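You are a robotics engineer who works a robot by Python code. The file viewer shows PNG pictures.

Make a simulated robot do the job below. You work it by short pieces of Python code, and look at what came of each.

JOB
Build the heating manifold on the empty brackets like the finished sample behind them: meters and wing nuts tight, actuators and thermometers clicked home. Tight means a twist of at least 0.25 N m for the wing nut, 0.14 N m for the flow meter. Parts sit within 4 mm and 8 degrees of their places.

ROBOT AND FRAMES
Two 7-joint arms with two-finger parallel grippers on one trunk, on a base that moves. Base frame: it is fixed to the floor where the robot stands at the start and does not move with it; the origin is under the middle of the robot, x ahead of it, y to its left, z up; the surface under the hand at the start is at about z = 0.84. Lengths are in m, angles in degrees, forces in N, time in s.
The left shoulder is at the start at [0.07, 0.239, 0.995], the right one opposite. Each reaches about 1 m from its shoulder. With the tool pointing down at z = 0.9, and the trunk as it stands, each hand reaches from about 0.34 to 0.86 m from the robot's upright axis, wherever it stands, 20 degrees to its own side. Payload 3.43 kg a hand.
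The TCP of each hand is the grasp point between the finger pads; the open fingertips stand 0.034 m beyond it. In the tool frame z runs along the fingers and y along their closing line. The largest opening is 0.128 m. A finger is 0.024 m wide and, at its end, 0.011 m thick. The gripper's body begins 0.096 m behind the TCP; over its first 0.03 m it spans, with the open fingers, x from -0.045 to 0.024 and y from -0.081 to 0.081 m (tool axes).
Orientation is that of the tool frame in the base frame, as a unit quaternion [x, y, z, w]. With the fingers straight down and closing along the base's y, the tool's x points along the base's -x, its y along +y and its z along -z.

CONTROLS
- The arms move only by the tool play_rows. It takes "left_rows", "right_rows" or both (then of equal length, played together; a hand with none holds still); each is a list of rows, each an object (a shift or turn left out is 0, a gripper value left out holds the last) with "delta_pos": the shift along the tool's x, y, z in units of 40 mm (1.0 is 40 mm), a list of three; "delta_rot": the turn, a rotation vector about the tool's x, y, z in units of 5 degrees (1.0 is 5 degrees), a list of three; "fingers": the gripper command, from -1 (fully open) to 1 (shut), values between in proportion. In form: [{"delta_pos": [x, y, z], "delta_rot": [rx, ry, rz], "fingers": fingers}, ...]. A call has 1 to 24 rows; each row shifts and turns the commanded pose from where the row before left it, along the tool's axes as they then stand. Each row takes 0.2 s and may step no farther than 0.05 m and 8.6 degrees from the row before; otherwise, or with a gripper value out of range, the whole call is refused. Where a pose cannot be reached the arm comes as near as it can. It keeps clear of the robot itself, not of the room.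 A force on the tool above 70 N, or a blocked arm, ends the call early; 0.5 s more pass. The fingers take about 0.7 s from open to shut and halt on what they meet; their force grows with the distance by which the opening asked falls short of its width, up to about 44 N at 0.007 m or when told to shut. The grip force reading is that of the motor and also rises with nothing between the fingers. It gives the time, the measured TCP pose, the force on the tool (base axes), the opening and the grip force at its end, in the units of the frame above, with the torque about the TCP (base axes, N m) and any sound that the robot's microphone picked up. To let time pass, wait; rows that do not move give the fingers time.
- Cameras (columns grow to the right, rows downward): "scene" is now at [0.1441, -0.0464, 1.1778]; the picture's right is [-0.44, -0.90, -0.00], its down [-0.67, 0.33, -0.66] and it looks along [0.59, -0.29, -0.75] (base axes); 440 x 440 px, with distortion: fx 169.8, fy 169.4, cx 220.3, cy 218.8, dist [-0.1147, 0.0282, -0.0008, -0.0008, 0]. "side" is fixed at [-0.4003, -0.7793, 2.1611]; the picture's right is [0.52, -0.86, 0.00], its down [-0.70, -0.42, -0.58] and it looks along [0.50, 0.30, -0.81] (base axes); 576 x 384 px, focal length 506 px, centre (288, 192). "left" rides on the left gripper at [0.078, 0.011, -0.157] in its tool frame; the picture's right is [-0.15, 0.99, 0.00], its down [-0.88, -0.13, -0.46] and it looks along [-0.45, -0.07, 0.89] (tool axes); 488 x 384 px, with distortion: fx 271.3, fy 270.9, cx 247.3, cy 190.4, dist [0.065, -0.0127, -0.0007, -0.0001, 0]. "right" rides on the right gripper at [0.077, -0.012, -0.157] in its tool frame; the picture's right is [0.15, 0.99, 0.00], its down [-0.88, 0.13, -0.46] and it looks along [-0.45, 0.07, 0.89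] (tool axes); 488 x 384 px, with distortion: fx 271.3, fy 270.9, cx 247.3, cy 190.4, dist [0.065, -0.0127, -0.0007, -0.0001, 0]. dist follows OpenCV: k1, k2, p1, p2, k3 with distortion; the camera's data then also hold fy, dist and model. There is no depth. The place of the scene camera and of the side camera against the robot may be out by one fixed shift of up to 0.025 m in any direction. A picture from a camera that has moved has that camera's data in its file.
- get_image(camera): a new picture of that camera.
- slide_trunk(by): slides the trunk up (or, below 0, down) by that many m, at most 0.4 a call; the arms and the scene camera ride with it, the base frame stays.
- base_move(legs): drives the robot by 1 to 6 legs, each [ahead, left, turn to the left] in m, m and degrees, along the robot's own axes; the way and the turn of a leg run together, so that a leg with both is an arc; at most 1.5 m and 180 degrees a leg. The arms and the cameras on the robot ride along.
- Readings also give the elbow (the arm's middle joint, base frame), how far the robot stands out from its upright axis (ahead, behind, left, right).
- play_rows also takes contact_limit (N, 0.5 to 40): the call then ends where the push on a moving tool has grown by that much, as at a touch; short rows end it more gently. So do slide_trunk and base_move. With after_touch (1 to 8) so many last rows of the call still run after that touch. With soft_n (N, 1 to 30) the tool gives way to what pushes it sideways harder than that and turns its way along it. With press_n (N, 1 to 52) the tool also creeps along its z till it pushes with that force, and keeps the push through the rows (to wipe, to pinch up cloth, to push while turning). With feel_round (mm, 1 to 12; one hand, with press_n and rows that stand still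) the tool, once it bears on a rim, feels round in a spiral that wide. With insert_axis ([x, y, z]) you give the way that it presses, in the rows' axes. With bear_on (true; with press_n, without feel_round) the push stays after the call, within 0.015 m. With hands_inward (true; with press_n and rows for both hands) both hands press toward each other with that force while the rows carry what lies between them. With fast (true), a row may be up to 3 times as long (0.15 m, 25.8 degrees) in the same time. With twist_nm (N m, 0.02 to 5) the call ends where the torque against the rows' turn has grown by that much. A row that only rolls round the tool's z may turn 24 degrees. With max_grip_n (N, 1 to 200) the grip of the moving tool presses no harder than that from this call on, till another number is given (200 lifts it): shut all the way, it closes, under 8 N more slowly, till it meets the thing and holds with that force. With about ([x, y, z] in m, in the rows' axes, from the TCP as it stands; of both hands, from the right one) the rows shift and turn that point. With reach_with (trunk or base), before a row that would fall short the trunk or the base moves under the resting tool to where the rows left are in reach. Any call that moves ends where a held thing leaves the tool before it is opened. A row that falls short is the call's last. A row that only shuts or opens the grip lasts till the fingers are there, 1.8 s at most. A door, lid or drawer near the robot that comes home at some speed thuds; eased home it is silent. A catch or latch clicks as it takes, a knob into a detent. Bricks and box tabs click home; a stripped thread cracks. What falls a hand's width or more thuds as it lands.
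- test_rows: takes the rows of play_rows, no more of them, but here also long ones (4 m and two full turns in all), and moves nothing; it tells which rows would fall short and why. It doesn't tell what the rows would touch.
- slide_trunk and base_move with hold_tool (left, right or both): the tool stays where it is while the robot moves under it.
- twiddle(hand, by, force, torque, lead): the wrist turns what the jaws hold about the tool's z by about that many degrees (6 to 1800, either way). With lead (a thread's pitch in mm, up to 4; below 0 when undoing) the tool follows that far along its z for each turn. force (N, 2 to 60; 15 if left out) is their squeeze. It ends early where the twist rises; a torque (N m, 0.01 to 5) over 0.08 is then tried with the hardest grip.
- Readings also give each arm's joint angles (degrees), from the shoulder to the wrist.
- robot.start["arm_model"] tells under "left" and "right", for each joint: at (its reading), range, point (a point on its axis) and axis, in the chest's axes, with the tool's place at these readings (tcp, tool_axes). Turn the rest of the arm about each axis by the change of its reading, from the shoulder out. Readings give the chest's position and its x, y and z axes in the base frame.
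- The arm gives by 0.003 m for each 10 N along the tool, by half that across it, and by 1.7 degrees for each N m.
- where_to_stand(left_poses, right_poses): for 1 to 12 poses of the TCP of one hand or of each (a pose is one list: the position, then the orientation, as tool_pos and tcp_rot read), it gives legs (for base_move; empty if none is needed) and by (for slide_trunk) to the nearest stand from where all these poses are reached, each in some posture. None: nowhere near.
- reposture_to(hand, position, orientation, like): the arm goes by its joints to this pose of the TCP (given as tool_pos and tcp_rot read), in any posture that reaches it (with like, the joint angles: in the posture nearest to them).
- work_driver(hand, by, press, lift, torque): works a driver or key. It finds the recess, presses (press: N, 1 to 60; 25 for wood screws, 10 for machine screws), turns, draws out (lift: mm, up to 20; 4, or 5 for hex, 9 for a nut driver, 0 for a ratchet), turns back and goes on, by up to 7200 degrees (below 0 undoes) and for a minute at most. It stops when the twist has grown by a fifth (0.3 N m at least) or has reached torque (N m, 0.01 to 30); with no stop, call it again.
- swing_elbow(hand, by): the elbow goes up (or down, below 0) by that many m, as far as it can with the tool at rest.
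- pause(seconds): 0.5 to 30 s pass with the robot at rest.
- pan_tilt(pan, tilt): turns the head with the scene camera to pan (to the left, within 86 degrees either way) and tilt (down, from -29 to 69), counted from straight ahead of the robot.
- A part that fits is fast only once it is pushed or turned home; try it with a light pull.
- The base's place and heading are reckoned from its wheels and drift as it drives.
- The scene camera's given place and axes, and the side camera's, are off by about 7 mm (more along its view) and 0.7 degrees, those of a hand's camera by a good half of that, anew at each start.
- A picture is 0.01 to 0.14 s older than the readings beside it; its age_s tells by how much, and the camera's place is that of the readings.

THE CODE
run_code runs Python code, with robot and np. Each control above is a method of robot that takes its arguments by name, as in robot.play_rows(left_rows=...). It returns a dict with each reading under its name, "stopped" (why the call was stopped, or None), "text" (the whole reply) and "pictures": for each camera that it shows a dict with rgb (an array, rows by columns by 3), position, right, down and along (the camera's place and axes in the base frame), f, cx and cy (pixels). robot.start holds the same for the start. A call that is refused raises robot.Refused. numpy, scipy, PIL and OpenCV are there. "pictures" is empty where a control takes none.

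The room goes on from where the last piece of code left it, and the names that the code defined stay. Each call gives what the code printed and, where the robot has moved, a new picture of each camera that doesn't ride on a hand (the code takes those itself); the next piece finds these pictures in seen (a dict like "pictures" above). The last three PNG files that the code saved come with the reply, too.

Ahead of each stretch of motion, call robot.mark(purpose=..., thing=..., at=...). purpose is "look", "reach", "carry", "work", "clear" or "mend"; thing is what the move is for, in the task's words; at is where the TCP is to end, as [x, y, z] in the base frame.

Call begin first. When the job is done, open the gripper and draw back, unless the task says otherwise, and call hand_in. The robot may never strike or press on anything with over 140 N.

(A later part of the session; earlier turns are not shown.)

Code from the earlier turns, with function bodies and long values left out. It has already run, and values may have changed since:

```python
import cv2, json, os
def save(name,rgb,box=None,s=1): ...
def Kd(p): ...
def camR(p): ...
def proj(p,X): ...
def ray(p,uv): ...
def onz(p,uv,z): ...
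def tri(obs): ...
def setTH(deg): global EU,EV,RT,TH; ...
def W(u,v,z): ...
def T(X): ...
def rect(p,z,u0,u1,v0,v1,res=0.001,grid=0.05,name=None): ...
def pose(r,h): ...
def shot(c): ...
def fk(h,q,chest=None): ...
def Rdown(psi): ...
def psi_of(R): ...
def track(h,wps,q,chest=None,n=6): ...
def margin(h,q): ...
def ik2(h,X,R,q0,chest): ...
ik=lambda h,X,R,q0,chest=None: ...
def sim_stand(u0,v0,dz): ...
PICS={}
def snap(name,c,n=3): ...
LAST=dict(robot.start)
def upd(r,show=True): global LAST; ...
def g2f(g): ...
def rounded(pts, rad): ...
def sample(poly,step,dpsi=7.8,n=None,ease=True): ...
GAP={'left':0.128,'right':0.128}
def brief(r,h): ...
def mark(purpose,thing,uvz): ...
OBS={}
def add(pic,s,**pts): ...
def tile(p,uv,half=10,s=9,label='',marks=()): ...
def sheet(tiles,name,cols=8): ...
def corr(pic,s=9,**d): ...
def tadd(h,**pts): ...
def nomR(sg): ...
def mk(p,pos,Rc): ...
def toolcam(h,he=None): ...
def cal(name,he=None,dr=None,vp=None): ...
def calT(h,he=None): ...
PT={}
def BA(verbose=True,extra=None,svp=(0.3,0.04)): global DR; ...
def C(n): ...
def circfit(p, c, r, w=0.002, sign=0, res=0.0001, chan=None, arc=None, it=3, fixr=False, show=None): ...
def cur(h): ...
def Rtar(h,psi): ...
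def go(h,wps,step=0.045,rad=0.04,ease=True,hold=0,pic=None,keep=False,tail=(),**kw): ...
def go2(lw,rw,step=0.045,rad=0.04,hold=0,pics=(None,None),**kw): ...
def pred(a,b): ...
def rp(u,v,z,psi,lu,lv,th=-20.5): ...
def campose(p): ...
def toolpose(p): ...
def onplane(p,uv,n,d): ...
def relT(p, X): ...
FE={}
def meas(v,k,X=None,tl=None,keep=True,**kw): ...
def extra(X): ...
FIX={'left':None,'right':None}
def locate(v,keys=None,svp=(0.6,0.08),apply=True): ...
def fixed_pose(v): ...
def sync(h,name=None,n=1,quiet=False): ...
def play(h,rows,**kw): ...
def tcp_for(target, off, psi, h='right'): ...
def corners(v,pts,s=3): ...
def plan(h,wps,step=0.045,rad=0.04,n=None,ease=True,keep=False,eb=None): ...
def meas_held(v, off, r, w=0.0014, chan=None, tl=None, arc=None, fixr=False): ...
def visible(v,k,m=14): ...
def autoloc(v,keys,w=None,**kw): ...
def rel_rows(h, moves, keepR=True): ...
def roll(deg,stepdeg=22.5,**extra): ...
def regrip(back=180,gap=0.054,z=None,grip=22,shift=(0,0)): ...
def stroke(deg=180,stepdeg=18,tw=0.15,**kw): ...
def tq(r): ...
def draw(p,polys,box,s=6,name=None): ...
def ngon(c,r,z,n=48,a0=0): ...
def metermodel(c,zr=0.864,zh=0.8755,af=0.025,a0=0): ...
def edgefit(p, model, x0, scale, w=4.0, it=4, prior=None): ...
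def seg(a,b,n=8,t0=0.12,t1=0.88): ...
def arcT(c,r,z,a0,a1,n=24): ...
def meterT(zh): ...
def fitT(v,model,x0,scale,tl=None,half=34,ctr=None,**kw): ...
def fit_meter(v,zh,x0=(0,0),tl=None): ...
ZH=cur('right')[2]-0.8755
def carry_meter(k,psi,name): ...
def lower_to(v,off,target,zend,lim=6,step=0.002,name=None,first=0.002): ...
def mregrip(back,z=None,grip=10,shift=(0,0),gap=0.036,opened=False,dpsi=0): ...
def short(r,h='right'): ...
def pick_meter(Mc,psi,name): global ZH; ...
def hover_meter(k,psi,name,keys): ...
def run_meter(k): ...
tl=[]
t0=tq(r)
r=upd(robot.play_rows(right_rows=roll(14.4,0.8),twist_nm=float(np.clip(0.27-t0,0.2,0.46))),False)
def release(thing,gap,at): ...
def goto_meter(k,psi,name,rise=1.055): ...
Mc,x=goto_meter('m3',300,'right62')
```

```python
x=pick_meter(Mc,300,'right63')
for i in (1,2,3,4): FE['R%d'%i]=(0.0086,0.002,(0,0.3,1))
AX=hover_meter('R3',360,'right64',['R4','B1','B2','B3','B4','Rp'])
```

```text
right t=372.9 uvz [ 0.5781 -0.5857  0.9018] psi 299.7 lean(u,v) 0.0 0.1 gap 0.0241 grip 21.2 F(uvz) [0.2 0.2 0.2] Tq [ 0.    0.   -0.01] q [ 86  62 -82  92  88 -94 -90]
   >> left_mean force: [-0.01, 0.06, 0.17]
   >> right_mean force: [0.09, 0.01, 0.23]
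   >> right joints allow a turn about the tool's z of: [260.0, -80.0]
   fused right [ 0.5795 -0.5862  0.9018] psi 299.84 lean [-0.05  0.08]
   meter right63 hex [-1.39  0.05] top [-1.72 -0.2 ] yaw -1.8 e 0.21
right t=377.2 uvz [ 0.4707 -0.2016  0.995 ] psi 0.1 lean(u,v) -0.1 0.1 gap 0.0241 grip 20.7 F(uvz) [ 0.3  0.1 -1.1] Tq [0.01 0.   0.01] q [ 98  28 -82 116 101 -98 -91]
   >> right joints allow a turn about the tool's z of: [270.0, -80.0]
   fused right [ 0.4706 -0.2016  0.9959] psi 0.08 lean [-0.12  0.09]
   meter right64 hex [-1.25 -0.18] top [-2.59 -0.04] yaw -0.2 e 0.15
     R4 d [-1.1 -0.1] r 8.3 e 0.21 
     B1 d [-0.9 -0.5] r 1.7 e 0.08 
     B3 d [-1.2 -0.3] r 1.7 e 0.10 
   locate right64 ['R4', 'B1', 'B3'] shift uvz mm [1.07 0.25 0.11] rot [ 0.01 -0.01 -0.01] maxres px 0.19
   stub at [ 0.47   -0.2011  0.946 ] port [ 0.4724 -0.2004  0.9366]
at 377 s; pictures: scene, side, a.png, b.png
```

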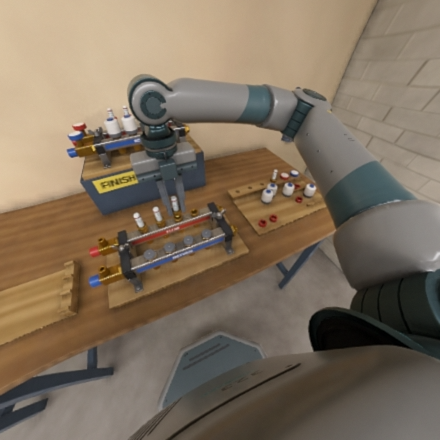

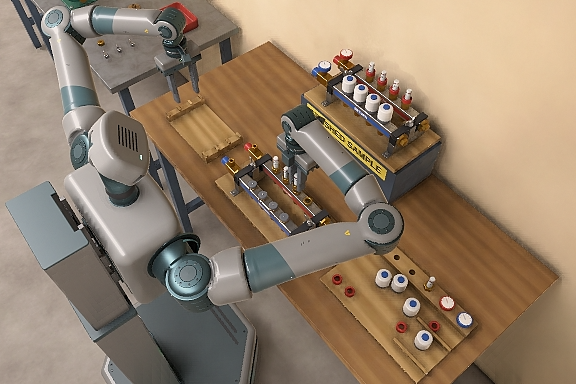

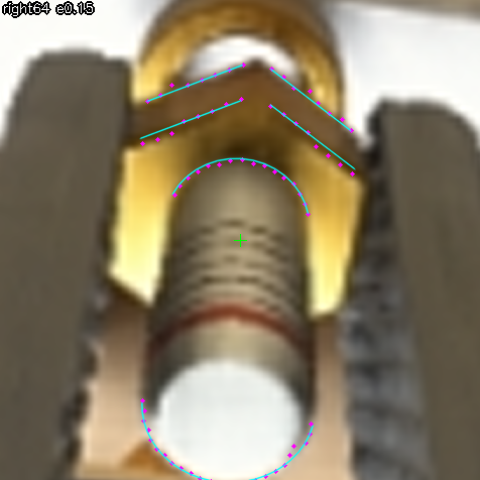

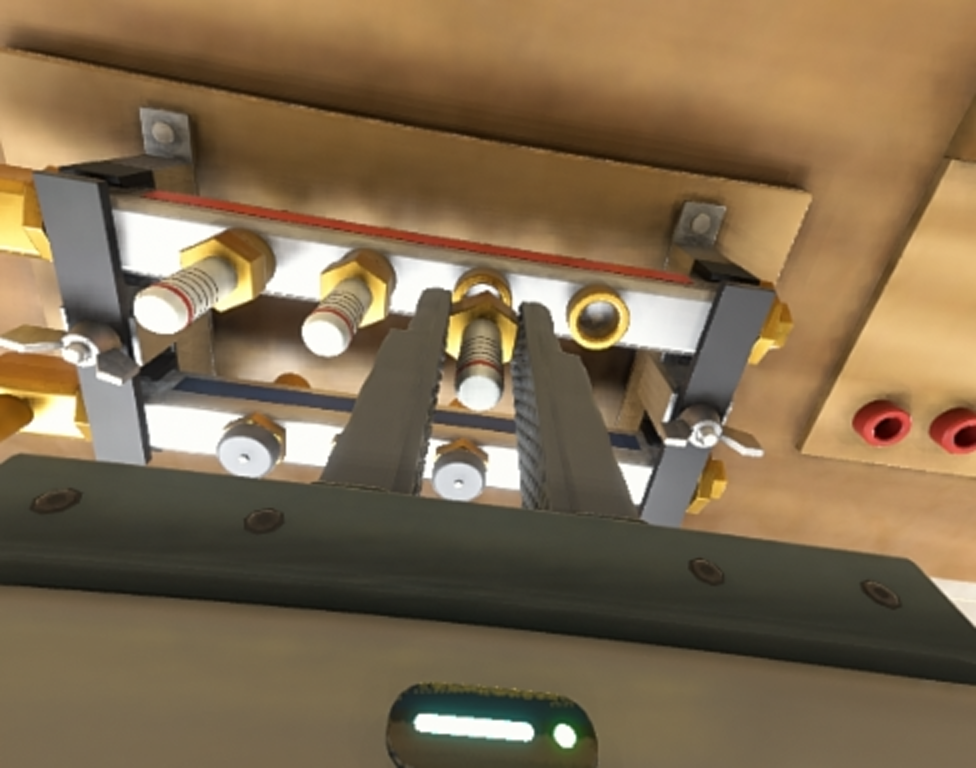

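```python
def run_meter(k,AX):
    z0=cur('right')[2];assert 0.9785<z0<0.9855,z0
    mark('work','flow meter',(PT[k][0],PT[k][1],0.977))
    F=T(LAST['right_ft_force'])[:2];sh=np.clip(F*0.00013,-0.0007,0.0007)
    ax=AX[0]/1000;kw={'about':[float(ax),0,0]} if abs(ax)>0.0005 else {}
    r=upd(robot.play_rows(right_rows=rel_rows('right',[(sh[0],sh[1],0),(0,0,0)])+roll(240,20),press_n=3,twist_nm=0.1,**kw),False);short(r);tot=240
    if r['stopped']: return r,tot
    ex=T(pose(r,'right')[1][:,0])[:2]*ax if kw else np.zeros(2)
    for back,fw in((300,300),(300,300),(300,190)):
        F=T(r['right_ft_force'])[:2];sh=np.clip(F*0.00008,-0.0004,0.0004)+ex;ex=0
        r=mregrip(back,z=z0-0.0015*tot/360-0.0005,grip=15,shift=sh)
        if r['stopped'] or not 0.023<r['right_finger_gap']<0.0255: return r,tot
        r=stroke(fw,23.1 if fw==300 else 19,tw=0.1);tot+=fw
        if r['stopped']: return r,tot
    return r,tot
def tighten():
    p0=psi_of(pose(LAST,'right')[1])
    r=upd(robot.play_rows(right_rows=[dict(x,fingers=1.0) for x in roll(28,7)]+roll(15,3.0)+roll(12,0.8),twist_nm=0.3,max_grip_n=30),False);short(r)
    print('   turned',p0-psi_of(pose(r,'right')[1]));return r
r=lower_to('right64',AX,PT['R3'],0.973,name='right65')
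r,tot=run_meter('R3',AX);print(tot)
if tot==1030 and not r['stopped']: r=tighten()
sync('right','right66',2)
```

```text
correction mm [2.3 0.7]
right t=379.5 uvz [ 0.4735 -0.2003  0.9849] psi 360.0 lean(u,v) -0.3 -0.2 gap 0.0241 grip 21.5 F(uvz) [-2.7 -0.8 -2.3] Tq [-0.07  0.07 -0.03] q [ 97  28 -83 116 100 -97 -91]
   >> right joints allow a turn about the tool's z of: [270.0, -80.0]
   >> stopped in row 9 (right hand): the force on the tool changed by as much as was asked; the commanded pose now lies on the row's line, as far along as the tool got
   STOPPED stopped in row 9 (right hand): the force on the tool changed by as much as was asked; the commanded pose now lies on the row's line, as far along as the tool got
   fused right [ 0.474  -0.2006  0.9847] psi 0.04 lean [-0.34 -0.17]
  t=384 [ 0.4707 -0.1997  0.9817] psi 120.1 gap 0.0241 grip 21 F [-0.9 -4.   1.2] Tq [ 0.06 -0.01  0.02] q67 [-86.2, 147.2] []
  t=389 [ 0.472  -0.2013  0.9828] psi 60.1 gap 0.0243 grip 12 F [-2.6  0.2  0.2] Tq [ 0.04 -0.05  0.  ] q67 [-99.8, -150.5] []
  t=393 [ 0.4717 -0.2004  0.9811] psi 120.0 gap 0.0243 grip 13 F [-3.1 -0.2 -0.3] Tq [ 0.08 -0.07 -0.01] q67 [-89.2, 147.8] []
  t=398 [ 0.4736 -0.1997  0.9821] psi 60.1 gap 0.0243 grip 13 F [ 1.9 -1.3  0.3] Tq [0.03 0.02 0.  ] q67 [-100.9, -150.1] []
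  t=402 [ 0.472  -0.2004  0.9795] psi 120.2 gap 0.0243 grip 12 F [ 1.9 -2.2  0.3] Tq [ 0.02 -0.08  0.02] q67 [-90.6, 148.3] []
  t=408 [ 0.4715 -0.2013  0.9812] psi 60.0 gap 0.0243 grip 13 F [ 1.7 -1.6  0.5] Tq [-0.02 -0.03 -0.02] q67 [-98.7, -150.1] []
  t=410 [ 0.4719 -0.2017  0.98  ] psi 230.0 gap 0.0243 grip 13 F [ 1.8 -1.5  0.5] Tq [-0.05 -0.06  0.02] q67 [-92.5, 38.6] []
1030
  t=416 [ 0.4719 -0.2017  0.9798] psi 175.8 gap 0.0242 grip 29 F [ 0.9 -2.2  0.8] Tq [ 0.02 -0.02  0.25] q67 [-88.9, 92.1] []
   turned 54.254953943255146
   fused right [ 0.4718 -0.2009  0.98  ] psi 175.76 lean [-0.04 -0.27]
at 416 s; pictures: scene, side
```

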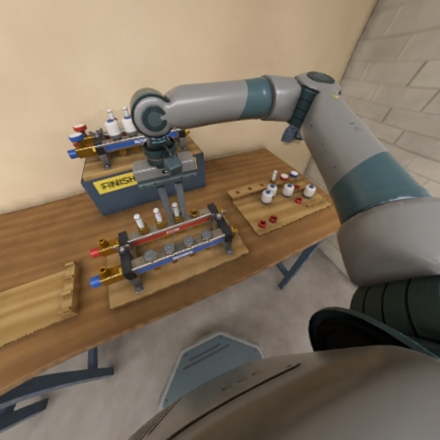

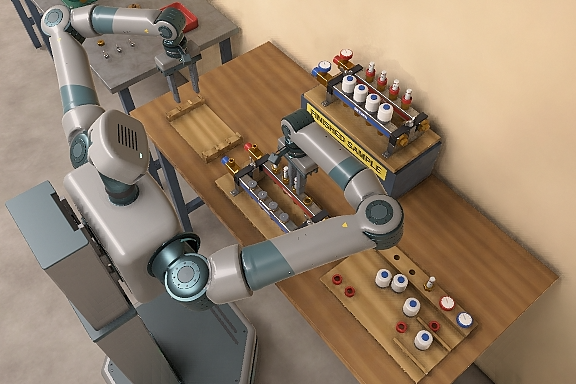

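```python
release('flow meter',0.036,(0.472,-0.2,1.04))
Mc,x=goto_meter('m4',300,'right67')
assert np.linalg.norm(Mc[:2]-PT['m4'][:2])<0.003 and abs(x[4])<6
x=pick_meter(Mc,300,'right68')
AX=hover_meter('R4',360,'right69',['B1','B2','B3','B4','ring1','ring2'])
```

```text
t=417 [ 0.4702 -0.1998  0.9808] psi 175.2 gap 0.0363 grip 0 F [0.  0.2 0.4] Tq [-0.01 -0.03  0.02] q67 [-88.9, 92.6] []
right t=422.2 uvz [ 0.5775 -0.6456  0.922 ] psi 299.6 lean(u,v) 0.2 0.3 gap 0.0381 grip 0.0 F(uvz) [ 0.2 -0.5  0.7] Tq [ 0.   -0.01  0.  ] q [ 91  66 -86  86  90 -94 -99]
   >> right joints allow a turn about the tool's z of: [270.0, -70.0]
   fused right [ 0.578  -0.6455  0.9225] psi 299.55 lean [0.2 0.3]
   meter right67 hex [-0.51 -0.48] top [-1.35  0.87] yaw -1.1 e 0.13
   meter at [ 0.5775 -0.6446  0.8755] map [ 0.5774 -0.6457  0.9146]
right t=424.1 uvz [ 0.5777 -0.6456  0.9003] psi 300.2 lean(u,v) -0.4 -0.1 gap 0.0245 grip 15.8 F(uvz) [0.7 0.8 0.1] Tq [-0.01  0.01  0.03] q [ 89  65 -87  87  89 -92 -99]
   >> left_mean force: [-0.13, 0.17, -0.26]
   >> right_mean force: [0.12, -0.06, -0.16]
   >> right joints allow a turn about the tool's z of: [270.0, -70.0]
   fused right [ 0.5775 -0.646   0.9012] psi 300.13 lean [-0.34 -0.13]
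   meter right68 hex [ 0.27 -0.24] top [-0.47  0.06] yaw 1.2 e 0.15
right t=428.3 uvz [ 0.4689 -0.2499  0.9973] psi 360.0 lean(u,v) 0.2 0.3 gap 0.0244 grip 21.5 F(uvz) [-0.  -0.2 -0.7] Tq [0.01 0.   0.  ] q [ 97  35 -81 120 101 -98 -94]
   >> right joints allow a turn about the tool's z of: [270.0, -80.0]
   fused right [ 0.4688 -0.2499  0.9967] psi 359.98 lean [0.13 0.26]
   meter right69 hex [ 0.46 -0.27] top [-0.37 -0.04] yaw -0.3 e 0.14
     B1 d [1.3 0.1] r 1.9 e 0.12 
     B2 d [-1.  -0.6] r 1.7 e 0.10 
     B4 d [-0.6 -0.4] r 1.5 e 0.09 
     ring1 d [-0.6  0.2] r 8.0 e 0.20 
     ring2 d [-0.7 -0. ] r 8.0 e 0.22 
   locate right69 ['B1', 'B2', 'B4', 'ring1', 'ring2'] shift uvz mm [ 0.35  0.28 -0.  ] rot [-0.03 -0.    0.07] maxres px 1.46
   stub at [ 0.4694 -0.2492  0.9467] port [ 0.4723 -0.2504  0.9367]
at 428 s; pictures: scene, side, a.png, b.png
```

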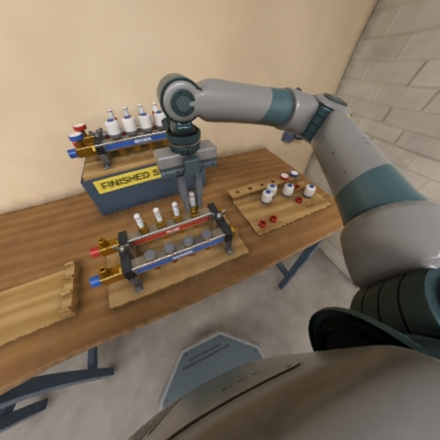

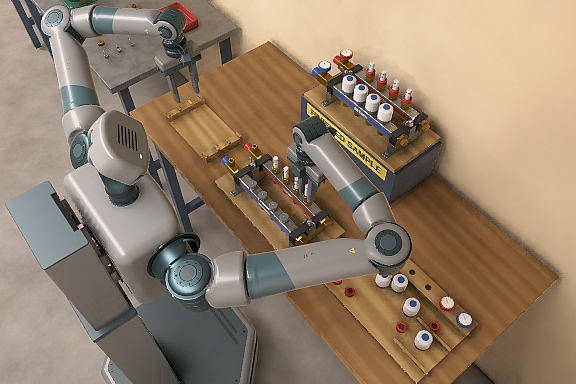

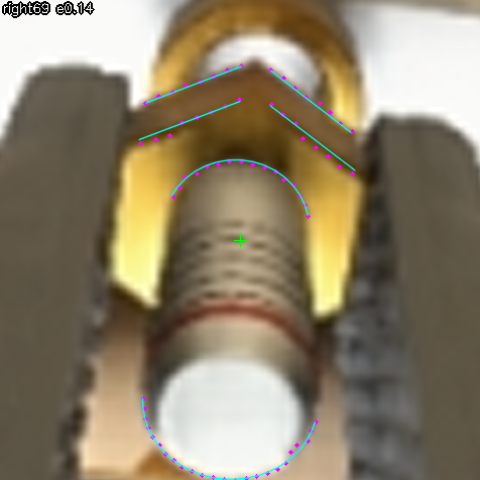

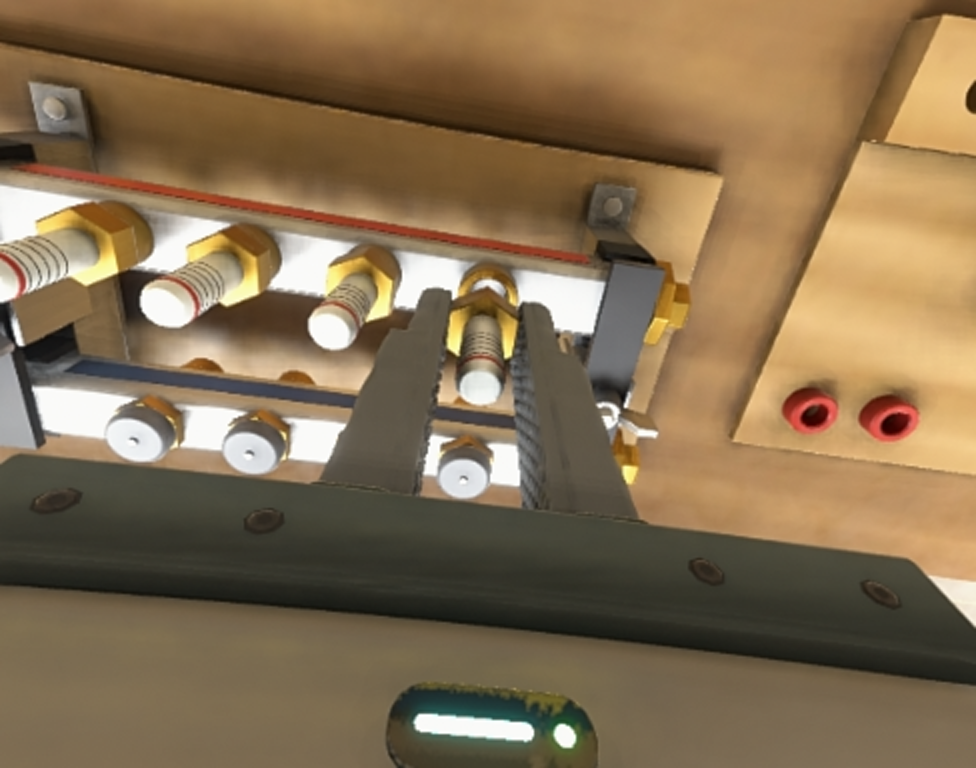

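```python
del OBS[('right69','B1')];locate('right69')
r=lower_to('right69',AX,PT['R4'],0.973,name='right70')
r,tot=run_meter('R4',AX);print(tot)
if tot==1030 and not r['stopped']: r=tighten()
sync('right','right71',4);save('a.png',PICS['right71']['rgb'],s=2)
```

```text
locate right69 ['B2', 'B4', 'ring1', 'ring2'] shift uvz mm [0.94 0.39 0.31] rot [-0.03  0.   -0.02] maxres px 0.24
   correction mm [ 2.3 -1.4]
right t=431.2 uvz [ 0.471  -0.2507  0.9833] psi 360.0 lean(u,v) -0.0 0.1 gap 0.0244 grip 21.8 F(uvz) [-2.3 -0.5 -0.8] Tq [ 0.06  0.17 -0.01] q [ 96  35 -82 120 100 -98 -95]
   >> right joints allow a turn about the tool's z of: [270.0, -70.0]
   >> stopped in row 12 (right hand): the force on the tool changed by as much as was asked; the commanded pose now lies on the row's line, as far along as the tool got
   STOPPED stopped in row 12 (right hand): the force on the tool changed by as much as was asked; the commanded pose now lies on the row's line, as far along as the tool got
   fused right [ 0.4712 -0.2506  0.9834] psi 359.98 lean [-0.01  0.11]
  t=435 [ 0.4712 -0.2512  0.9813] psi 120.0 gap 0.0244 grip 21 F [-1.8  0.8  2.1] Tq [-0.12  0.14  0.03] q67 [-89.6, 143.5] []
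  t=440 [ 0.4711 -0.2514  0.9815] psi 60.1 gap 0.0244 grip 12 F [-0.9  2.8 -0.3] Tq [-0.02 -0.11 -0.01] q67 [-100.8, -154.5] []
  t=445 [ 0.4708 -0.2524  0.9794] psi 120.3 gap 0.0244 grip 12 F [-1.5  3.5  1.5] Tq [ 0.08 -0.    0.03] q67 [-91.6, 143.8] []
  t=450 [ 0.4708 -0.2511  0.9807] psi 60.3 gap 0.0247 grip 12 F [-1.1 -0.4 -0.2] Tq [ 0.07  0.01 -0.02] q67 [-101.8, -154.5] []
  t=454 [ 0.471  -0.2512  0.9803] psi 120.1 gap 0.0243 grip 13 F [2.8 0.6 2.5] Tq [0.03 0.   0.07] q67 [-93.3, 144.7] []
  t=459 [ 0.4704 -0.2511  0.9803] psi 60.0 gap 0.0245 grip 12 F [-3.6 -0.1  1.9] Tq [ 0.02 -0.05  0.06] q67 [-99.9, -154.4] []
  t=462 [ 0.473  -0.2502  0.9786] psi 230.0 gap 0.0242 grip 13 F [-0.9  2.6  1.4] Tq [0.01 0.   0.05] q67 [-94.4, 34.4] []
1030
  t=468 [ 0.4731 -0.2506  0.9784] psi 179.7 gap 0.0240 grip 29 F [-1.9  1.2  0.5] Tq [ 0.06 -0.05 -0.05] q67 [-92.0, 84.3] ['stopped in row 21 (right hand): the torque grew by the amount asked; t']
   turned 50.39089036534418
   fused right [ 0.4727 -0.2507  0.9784] psi 179.69 lean [0.15 0.03]
at 468 s; pictures: scene, side, a.png
```

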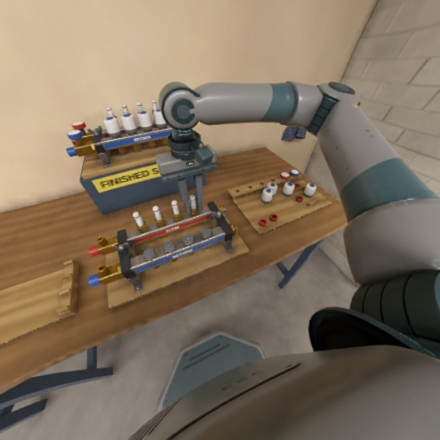

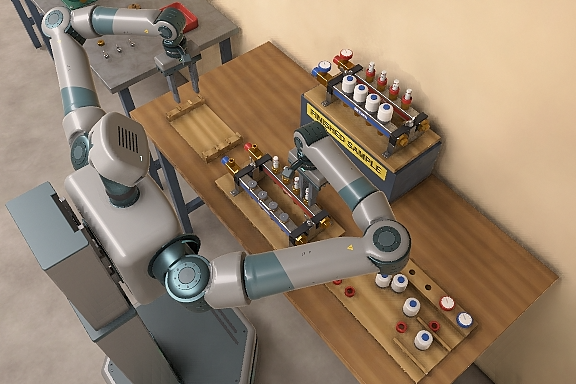

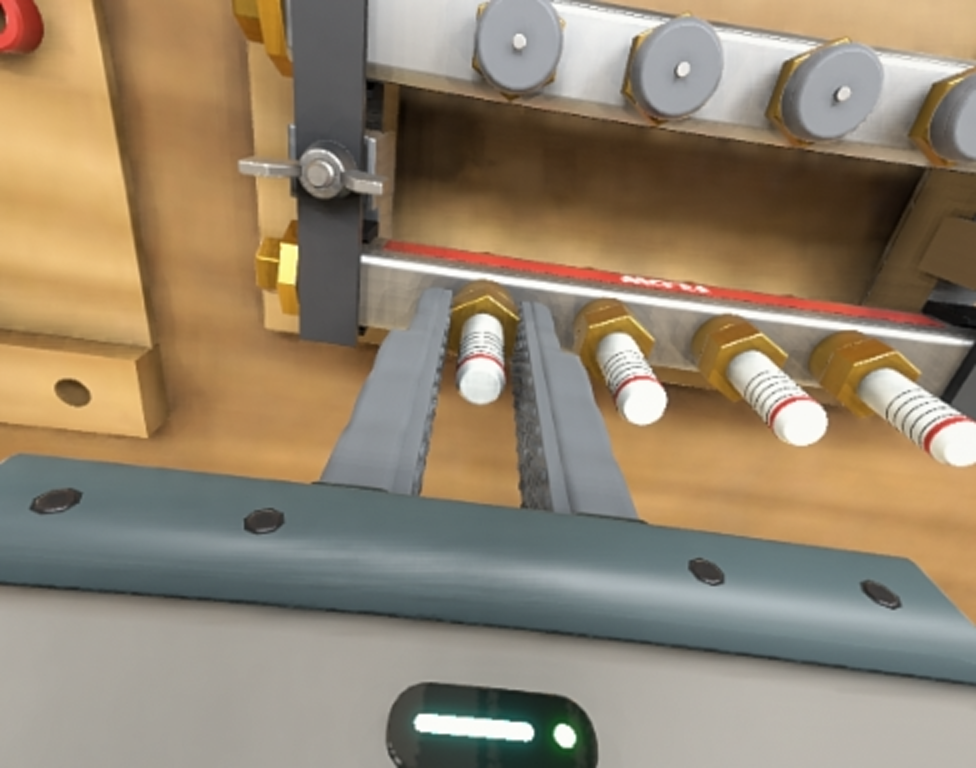

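```python
release('flow meter',0.038,(0.472,-0.25,1.04))
sync('right','right72',4);autoloc('right72',['B2','B3','B4'])
def mm(c,zh,dz=0): return [(ngon(c,0.0142,zh-0.0115+dz,6),(0,255,0)),(ngon(c,0.0142,zh+dz,6),(255,0,255)),(ngon(c,0.0075,zh+dz),(0,0,255)),(ngon(c,0.0075,zh+0.0375+dz),(0,0,255))]
draw(C('right72'),sum([mm(PT['R%d'%i],0.9525) for i in(1,2,3,4)],[]),(210,125,488,245),5,'a.png')
off=PT['sLs']-PT['LBnear'];print(off)
c=PT['R1']+off
draw(C('left0'),mm(c,0.9525,off[2])+[(ngon(c,0.0135,0.9525+off[2]),(255,255,0)),(ngon(c,0.0135,0.9635+off[2]),(255,255,0))],(0,200,120,340),7,'b.png')
sd=snap('side72','side',6);save('c.png',sd['rgb'],box=(300,35,445,165),s=8)
```

```text
t=468 [ 0.4723 -0.2527  0.9773] psi 179.7 gap 0.0381 grip 0 F [ 0.4 -0.4  0.3] Tq [-0.03  0.02  0.  ] q67 [-92.1, 84.2] []
   fused right [ 0.4729 -0.2521  0.9778] psi 179.66 lean [0.11 0.03]
     B2 d [ 0.1 -0.7] r 1.8 e 0.01 
     B3 d [-0.1 -0.6] r 1.8 e 0.00 
     B4 d [ 0.  -0.6] r 1.8 e 0.08 
   locate right72 ['B2', 'B3', 'B4'] shift uvz mm [0.01 0.53 0.3 ] rot [ 0.01  0.   -0.  ] maxres px 0.16
[ 0.3689 -0.0001  0.1612]
at 468 s; pictures: scene, side, a.png, b.png, c.png
```

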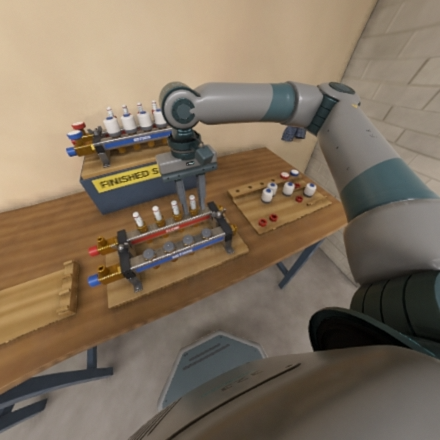

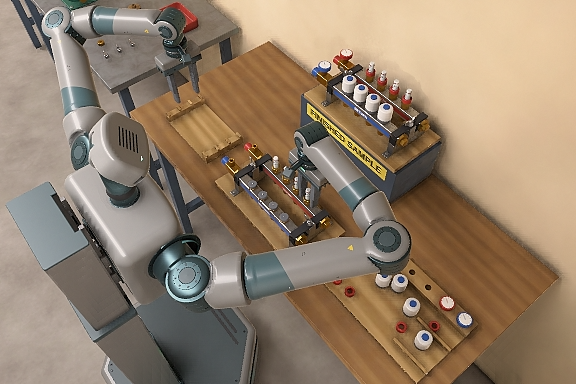

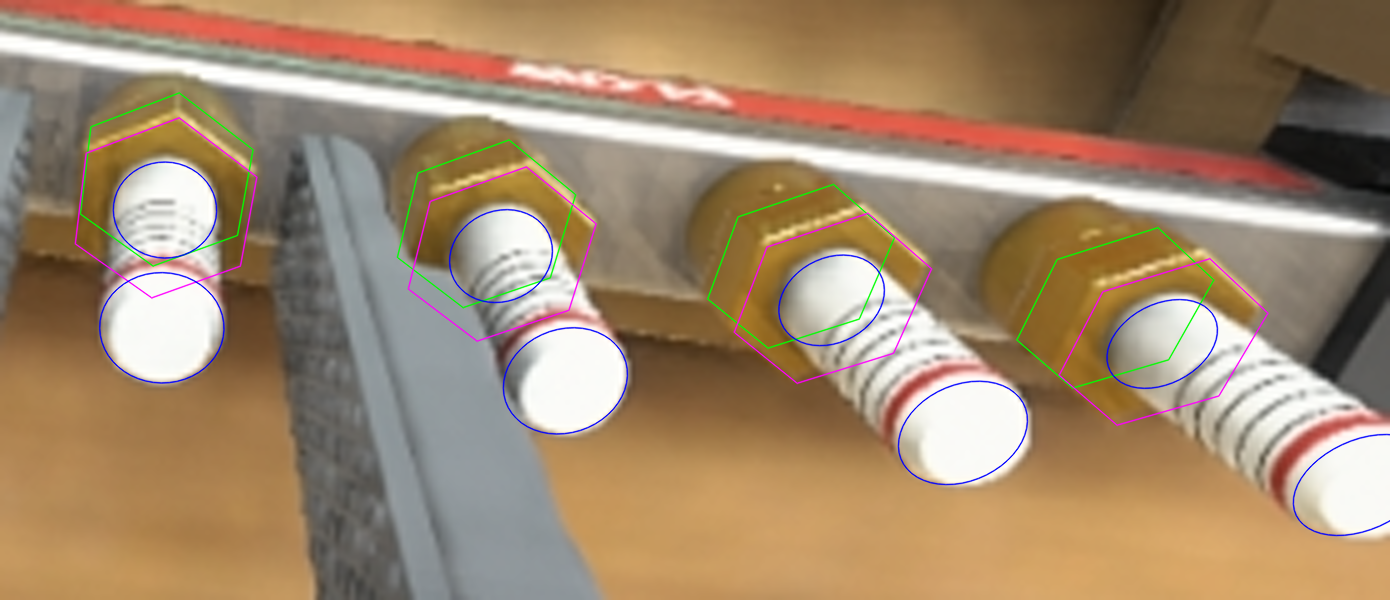

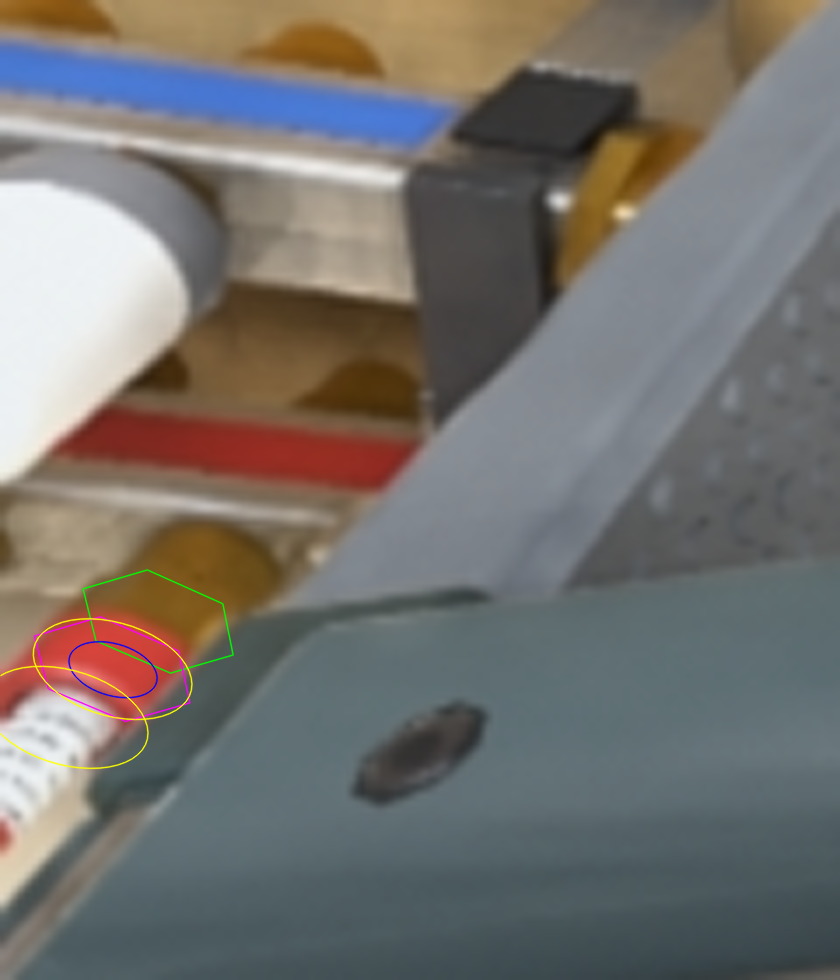

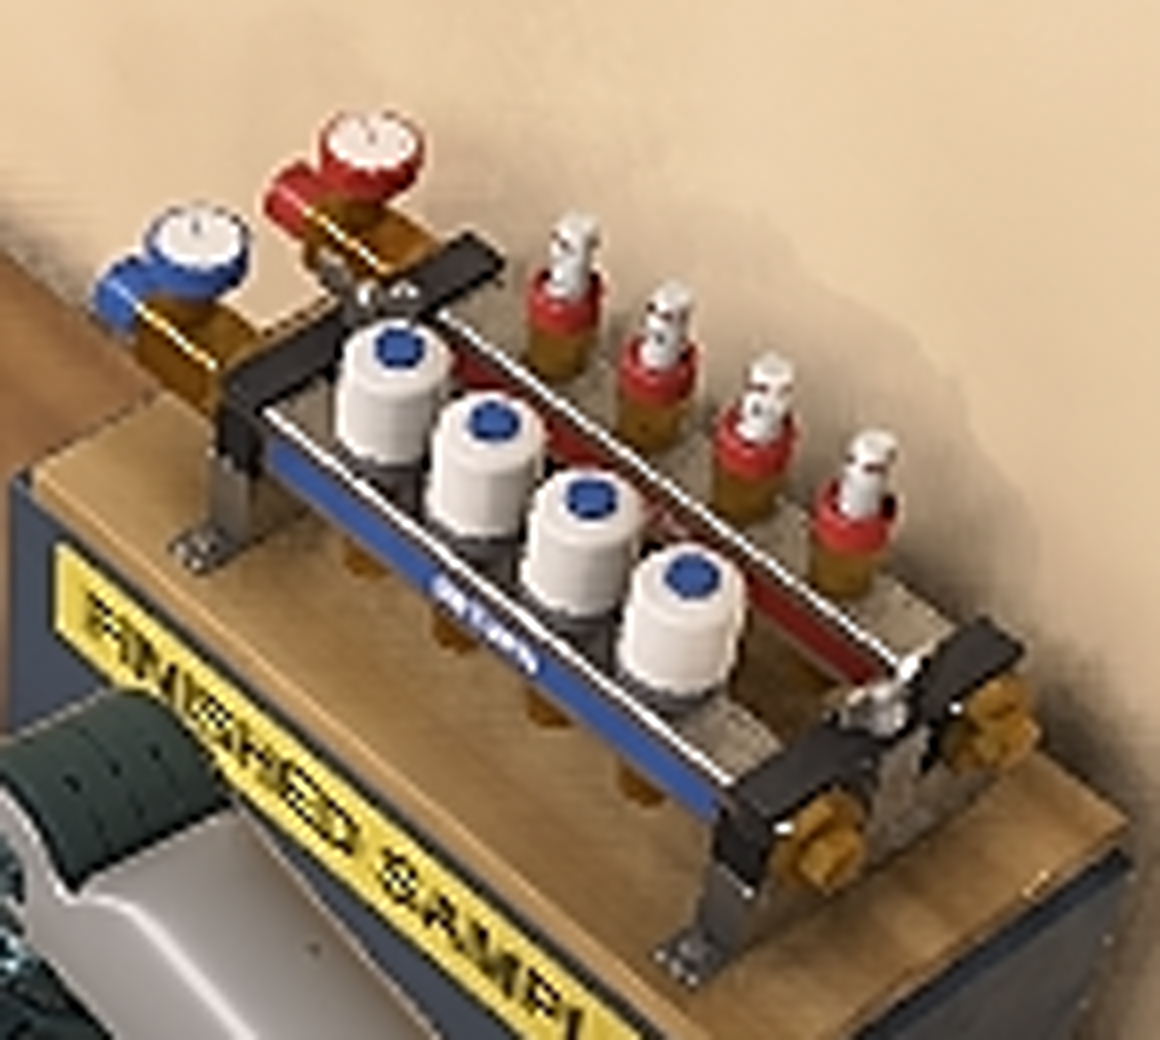

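```python
def goto_ring(k,name,rise=1.05,psi=180,gap=0.04):
    M=PT[k];c=cur('right');mark('reach','red ring',(M[0],M[1],0.8845))
    wps=[(None,None,rise,c[3],gap),(M[0],M[1],0.99,psi,gap),(M[0],M[1],0.906,psi,gap)]
    if M[1]<-0.55: wps.insert(1,((c[0]+M[0])/2,min(-0.40,(c[1]+M[1])/2),1.03,psi,gap))
    else: wps[1]=(M[0],M[1],1.02,psi,gap)
    r=go('right',wps,rad=0.025,pic=name)
    tl=[];X=meas(name,k,tl=tl,w=0.003);sheet(tl,'a.png',1);save('b.png',PICS[name]['rgb'],s=2);return X
X=goto_ring('ring1','right73')
```

```text
right t=471.3 uvz [ 0.4006 -0.4681  0.9062] psi 180.0 lean(u,v) 0.1 0.0 gap 0.0395 grip 0.1 F(uvz) [ 0.5  0.1 -0.6] Tq [-0.02 -0.04 -0.01] q [ 94  70 -91 133  93 -91  63]
   >> right joints allow a turn about the tool's z of: [110.0, -230.0]
   fused right [ 0.4009 -0.4675  0.9059] psi 180.01 lean [0.1 0. ]
   right73 ring1 [ 0.4012 -0.4674  0.858 ] r 8.3 e 0.06 d [-0.3 -1.4]
at 471 s; pictures: scene, side, a.png, b.png
```

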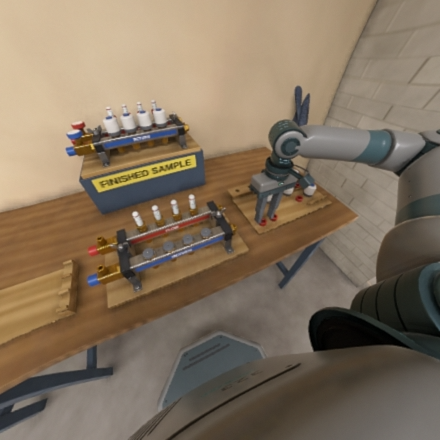

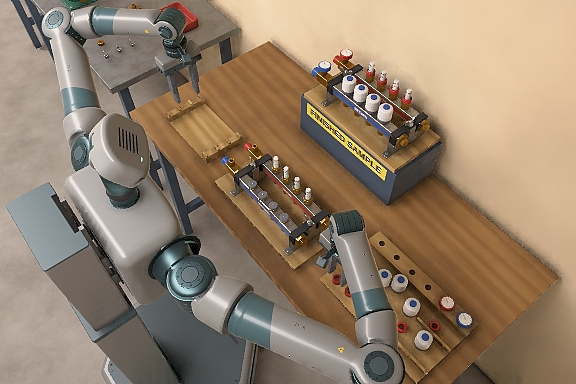

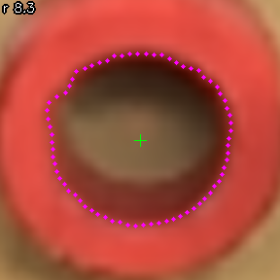

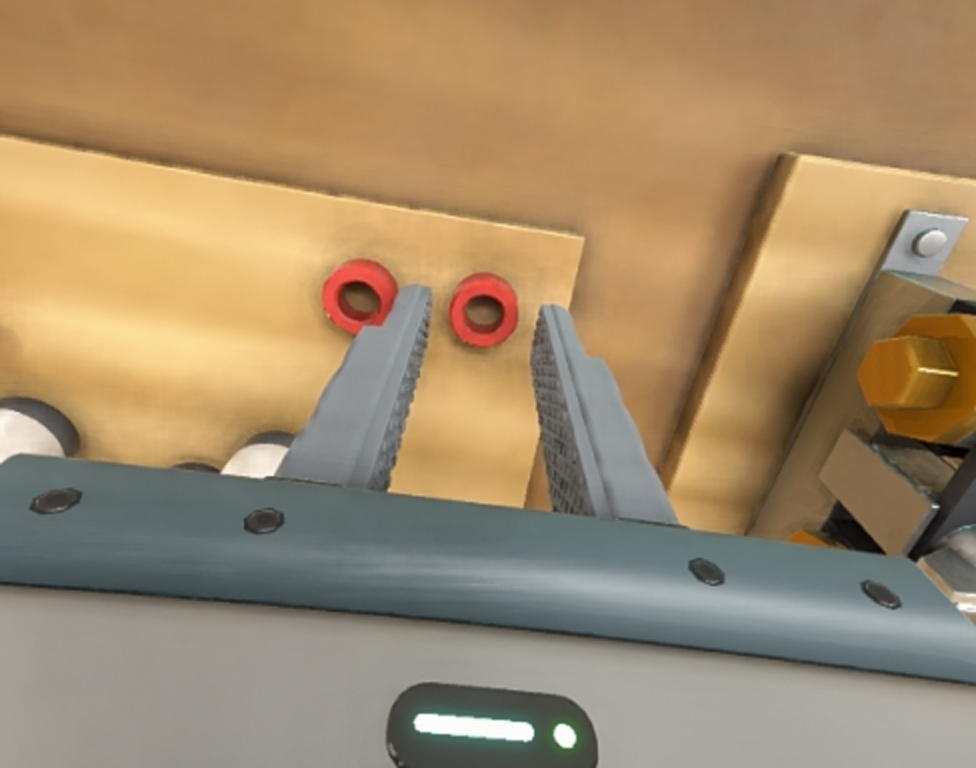

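```python
def pick_ring(X,name,psi=180,du=0):
    r=go('right',[(X[0]+du,X[1],0.898,psi,0.037),(X[0]+du,X[1],0.8845,psi,0.035)],rad=0.003,step=0.008,hold=1,tail=[{'fingers':1.0}],max_grip_n=15,pic=name)
    zr=(cur('right')[2]-0.858)*1000;tl=[];o=meas_held(name,(du*1000,0,zr),0.0083,w=0.0025,chan=(0.5,1,0),tl=tl)
    assert 0.024<LAST['right_finger_gap']<0.030;return o
def hover_ring(k,o,name,psi=180):
    Pk=PT[k];c=cur('right');mark('carry','red ring',(Pk[0],Pk[1],0.9885));u,v=tcp_for(Pk,o,psi)
    wps=[(None,None,1.06,c[3]),(u,v,1.062,psi),(u,v,1.038,psi)]
    if c[1]<-0.55: wps=[(None,None,0.98,c[3]),((c[0]+u)/2,-0.42,1.06,psi)]+wps[1:]
    r=go('right',wps,rad=0.025,hold=1,pic=name)
    tl=[];o2=meas_held(name,o,0.0083,w=0.002,chan=(0,1,0.3),tl=tl)
    autoloc(name,['B1','B2','B3','B4','Rp','Bp']);t,R=fixed_pose(name);print('   ring at',T(t+R@o/1000),'tube',Pk)
    p=C(name);tl.append(cv2.resize(draw(p,[(ngon(Pk,0.0075,0.9885),(0,255,255))],(205,120,280,195),5),(280,280)));sheet(tl,'a.png',2);save('b.png',p['rgb'],s=2)
    return o2
RO=pick_ring(X,'right74')
o2=hover_ring('R1',RO,'right75')
```

```text
right t=473.8 uvz [ 0.402  -0.4656  0.8838] psi 180.1 lean(u,v) -0.1 0.1 gap 0.0275 grip 12.7 F(uvz) [-0.1  0.4  1.8] Tq [0.01 0.01 0.01] q [ 92  70 -92 133  90 -89  63]
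   >> left_mean force: [0.03, -0.05, -0.17]
   >> right_mean force: [-0.12, -0.24, 0.4]
   >> right joints allow a turn about the tool's z of: [110.0, -230.0]
   fused right [ 0.4022 -0.4653  0.8839] psi 180.13 lean [-0.14  0.03]
   held [ 1.55 -0.13 25.94] r 8.15 e 0.07
right t=477.8 uvz [ 0.4724 -0.1     1.0381] psi 180.1 lean(u,v) 0.2 0.0 gap 0.0275 grip 12.1 F(uvz) [ 0.5  0.4 -1.3] Tq [-0.01 -0.04  0.01] q [108  15 -87 106 108 -92  91]
   >> right joints allow a turn about the tool's z of: [120.0, -260.0]
   fused right [ 0.4724 -0.0998  1.0374] psi 180.08 lean [0.27 0.02]
   held [ 1.14 -0.21 25.94] r 8.13 e 0.19
     B1 d [-0.1 -0. ] r 1.8 e 0.00 
     B2 d [-0.2  0.1] r 1.8 e 0.08 
     Rp d [-0.3 -0.2] r 4.9 e 0.11 
     Bp d [-0.2 -0.1] r 5.3 e 0.12 
   locate right75 ['B1', 'B2', 'Rp', 'Bp'] shift uvz mm [ 0.2  -0.01  0.27] rot [ 0. -0. -0.] maxres px 0.10
   ring at [ 0.4712 -0.0999  1.0117] tube [ 0.4724 -0.1002  0.9367]
at 478 s; pictures: scene, side, a.png, b.png
```

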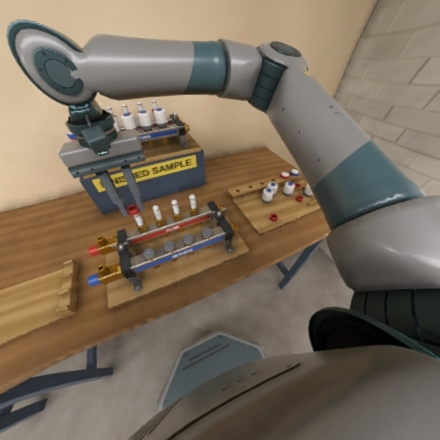

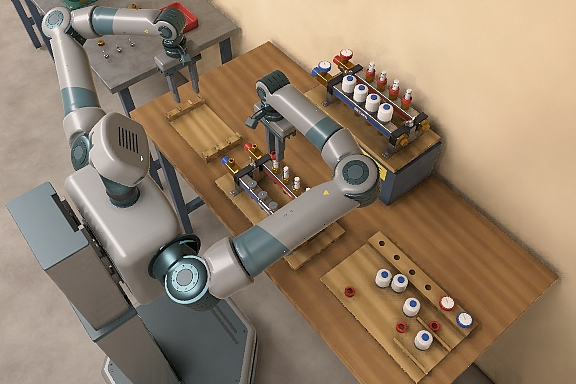

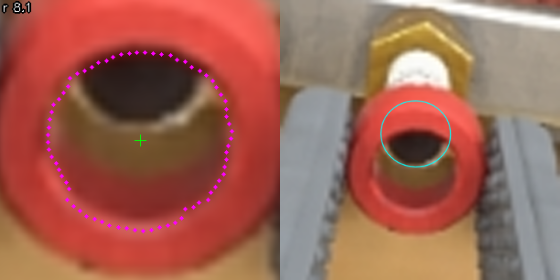

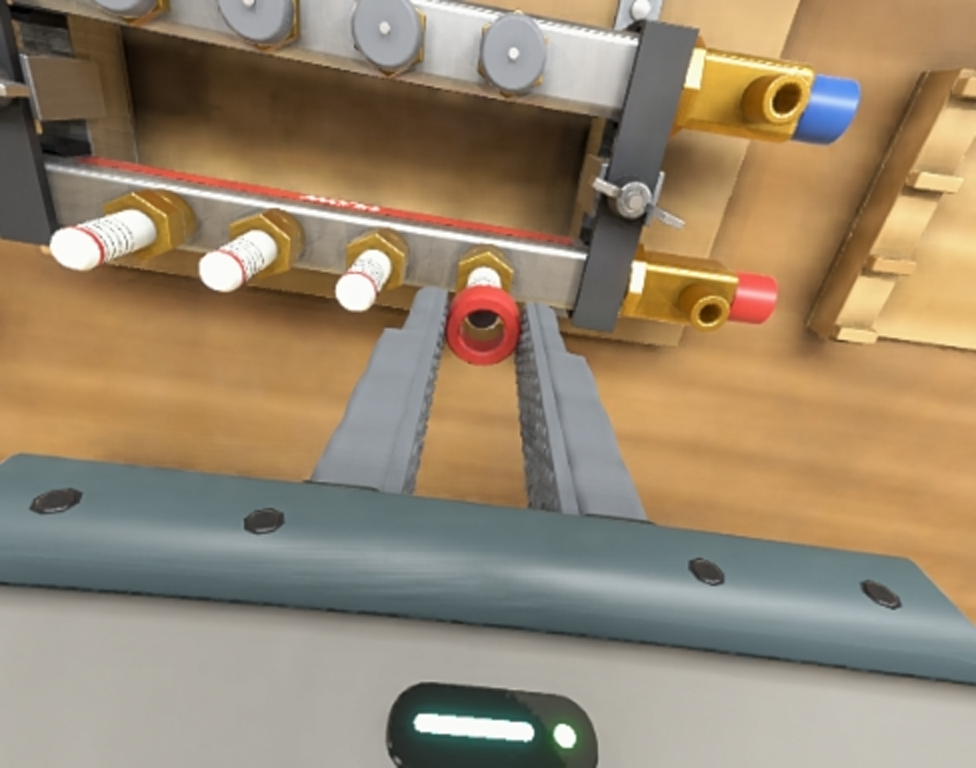

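```python
o=(RO+o2)/2
r=lower_to('right75',o,PT['R1'],0.982,lim=5,step=0.004,name='right76',first=0.004)
save('a.png',PICS['right76']['rgb'],box=(180,100,310,220),s=6)
```

```text
correction mm [ 1.  -0.2]
right t=481.5 uvz [ 0.4727 -0.1     0.9896] psi 180.1 lean(u,v) 0.2 0.0 gap 0.0275 grip 12.3 F(uvz) [-0.   1.2  0.7] Tq [ 0.03  0.   -0.02] q [104  15 -90 108 103 -90  92]
   >> right joints allow a turn about the tool's z of: [80.0, -260.0]
   >> stopped in row 15 (right hand): the force on the tool changed by as much as was asked; the commanded pose now lies on the row's line, as far along as the tool got
   STOPPED stopped in row 15 (right hand): the force on the tool changed by as much as was asked; the commanded pose now lies on the row's line, as far along as the tool got
   fused right [ 0.4731 -0.0996  0.9894] psi 180.12 lean [ 0.19 -0.04]
at 481 s; pictures: scene, side, a.png
```

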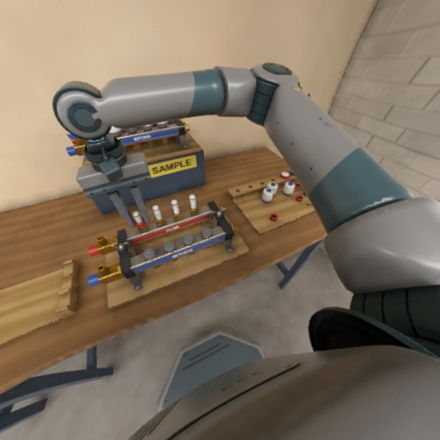

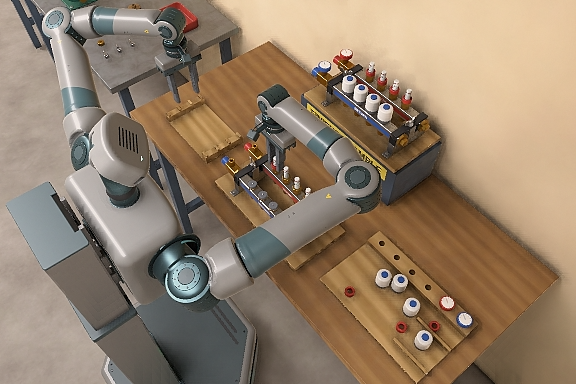

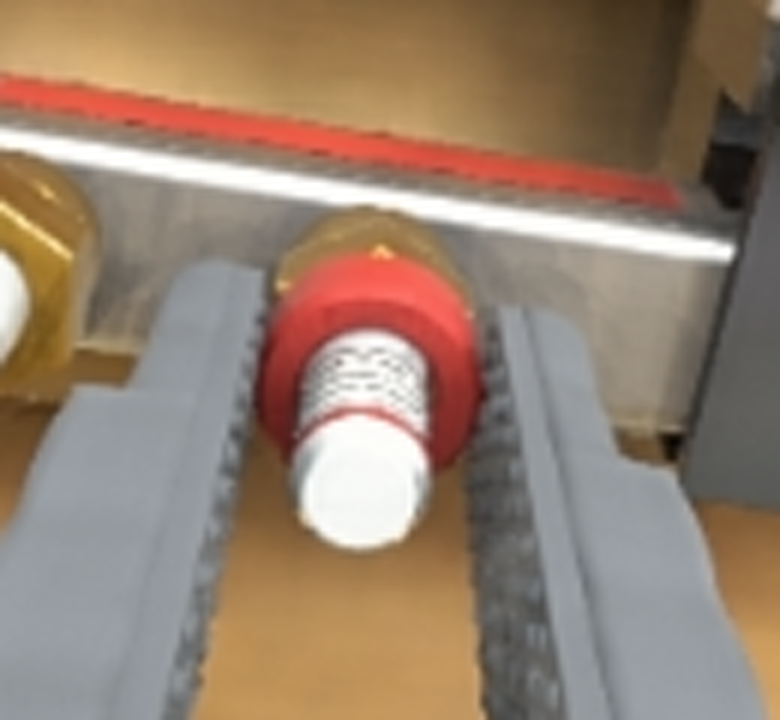

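```python
mark('work','red ring',(0.473,-0.0996,0.988))
r=upd(robot.play_rows(right_rows=[{'fingers':1.0},{},{},{}],press_n=14,max_grip_n=25),False);short(r);sync('right','right77',4)
save('a.png',np.hstack([PICS[k]['rgb'][100:220,180:310] for k in('right76','right77')]),s=5)
```

```text
t=482 [ 0.4723 -0.1001  0.9895] psi 180.1 gap 0.0267 grip 26 F [-0.3 -2.4 15. ] Tq [-0.05  0.03  0.01] q67 [-89.9, 92.5] []
   fused right [ 0.4723 -0.1001  0.9893] psi 180.10 lean [ 0.28 -0.05]
at 483 s; pictures: scene, side, a.png
```

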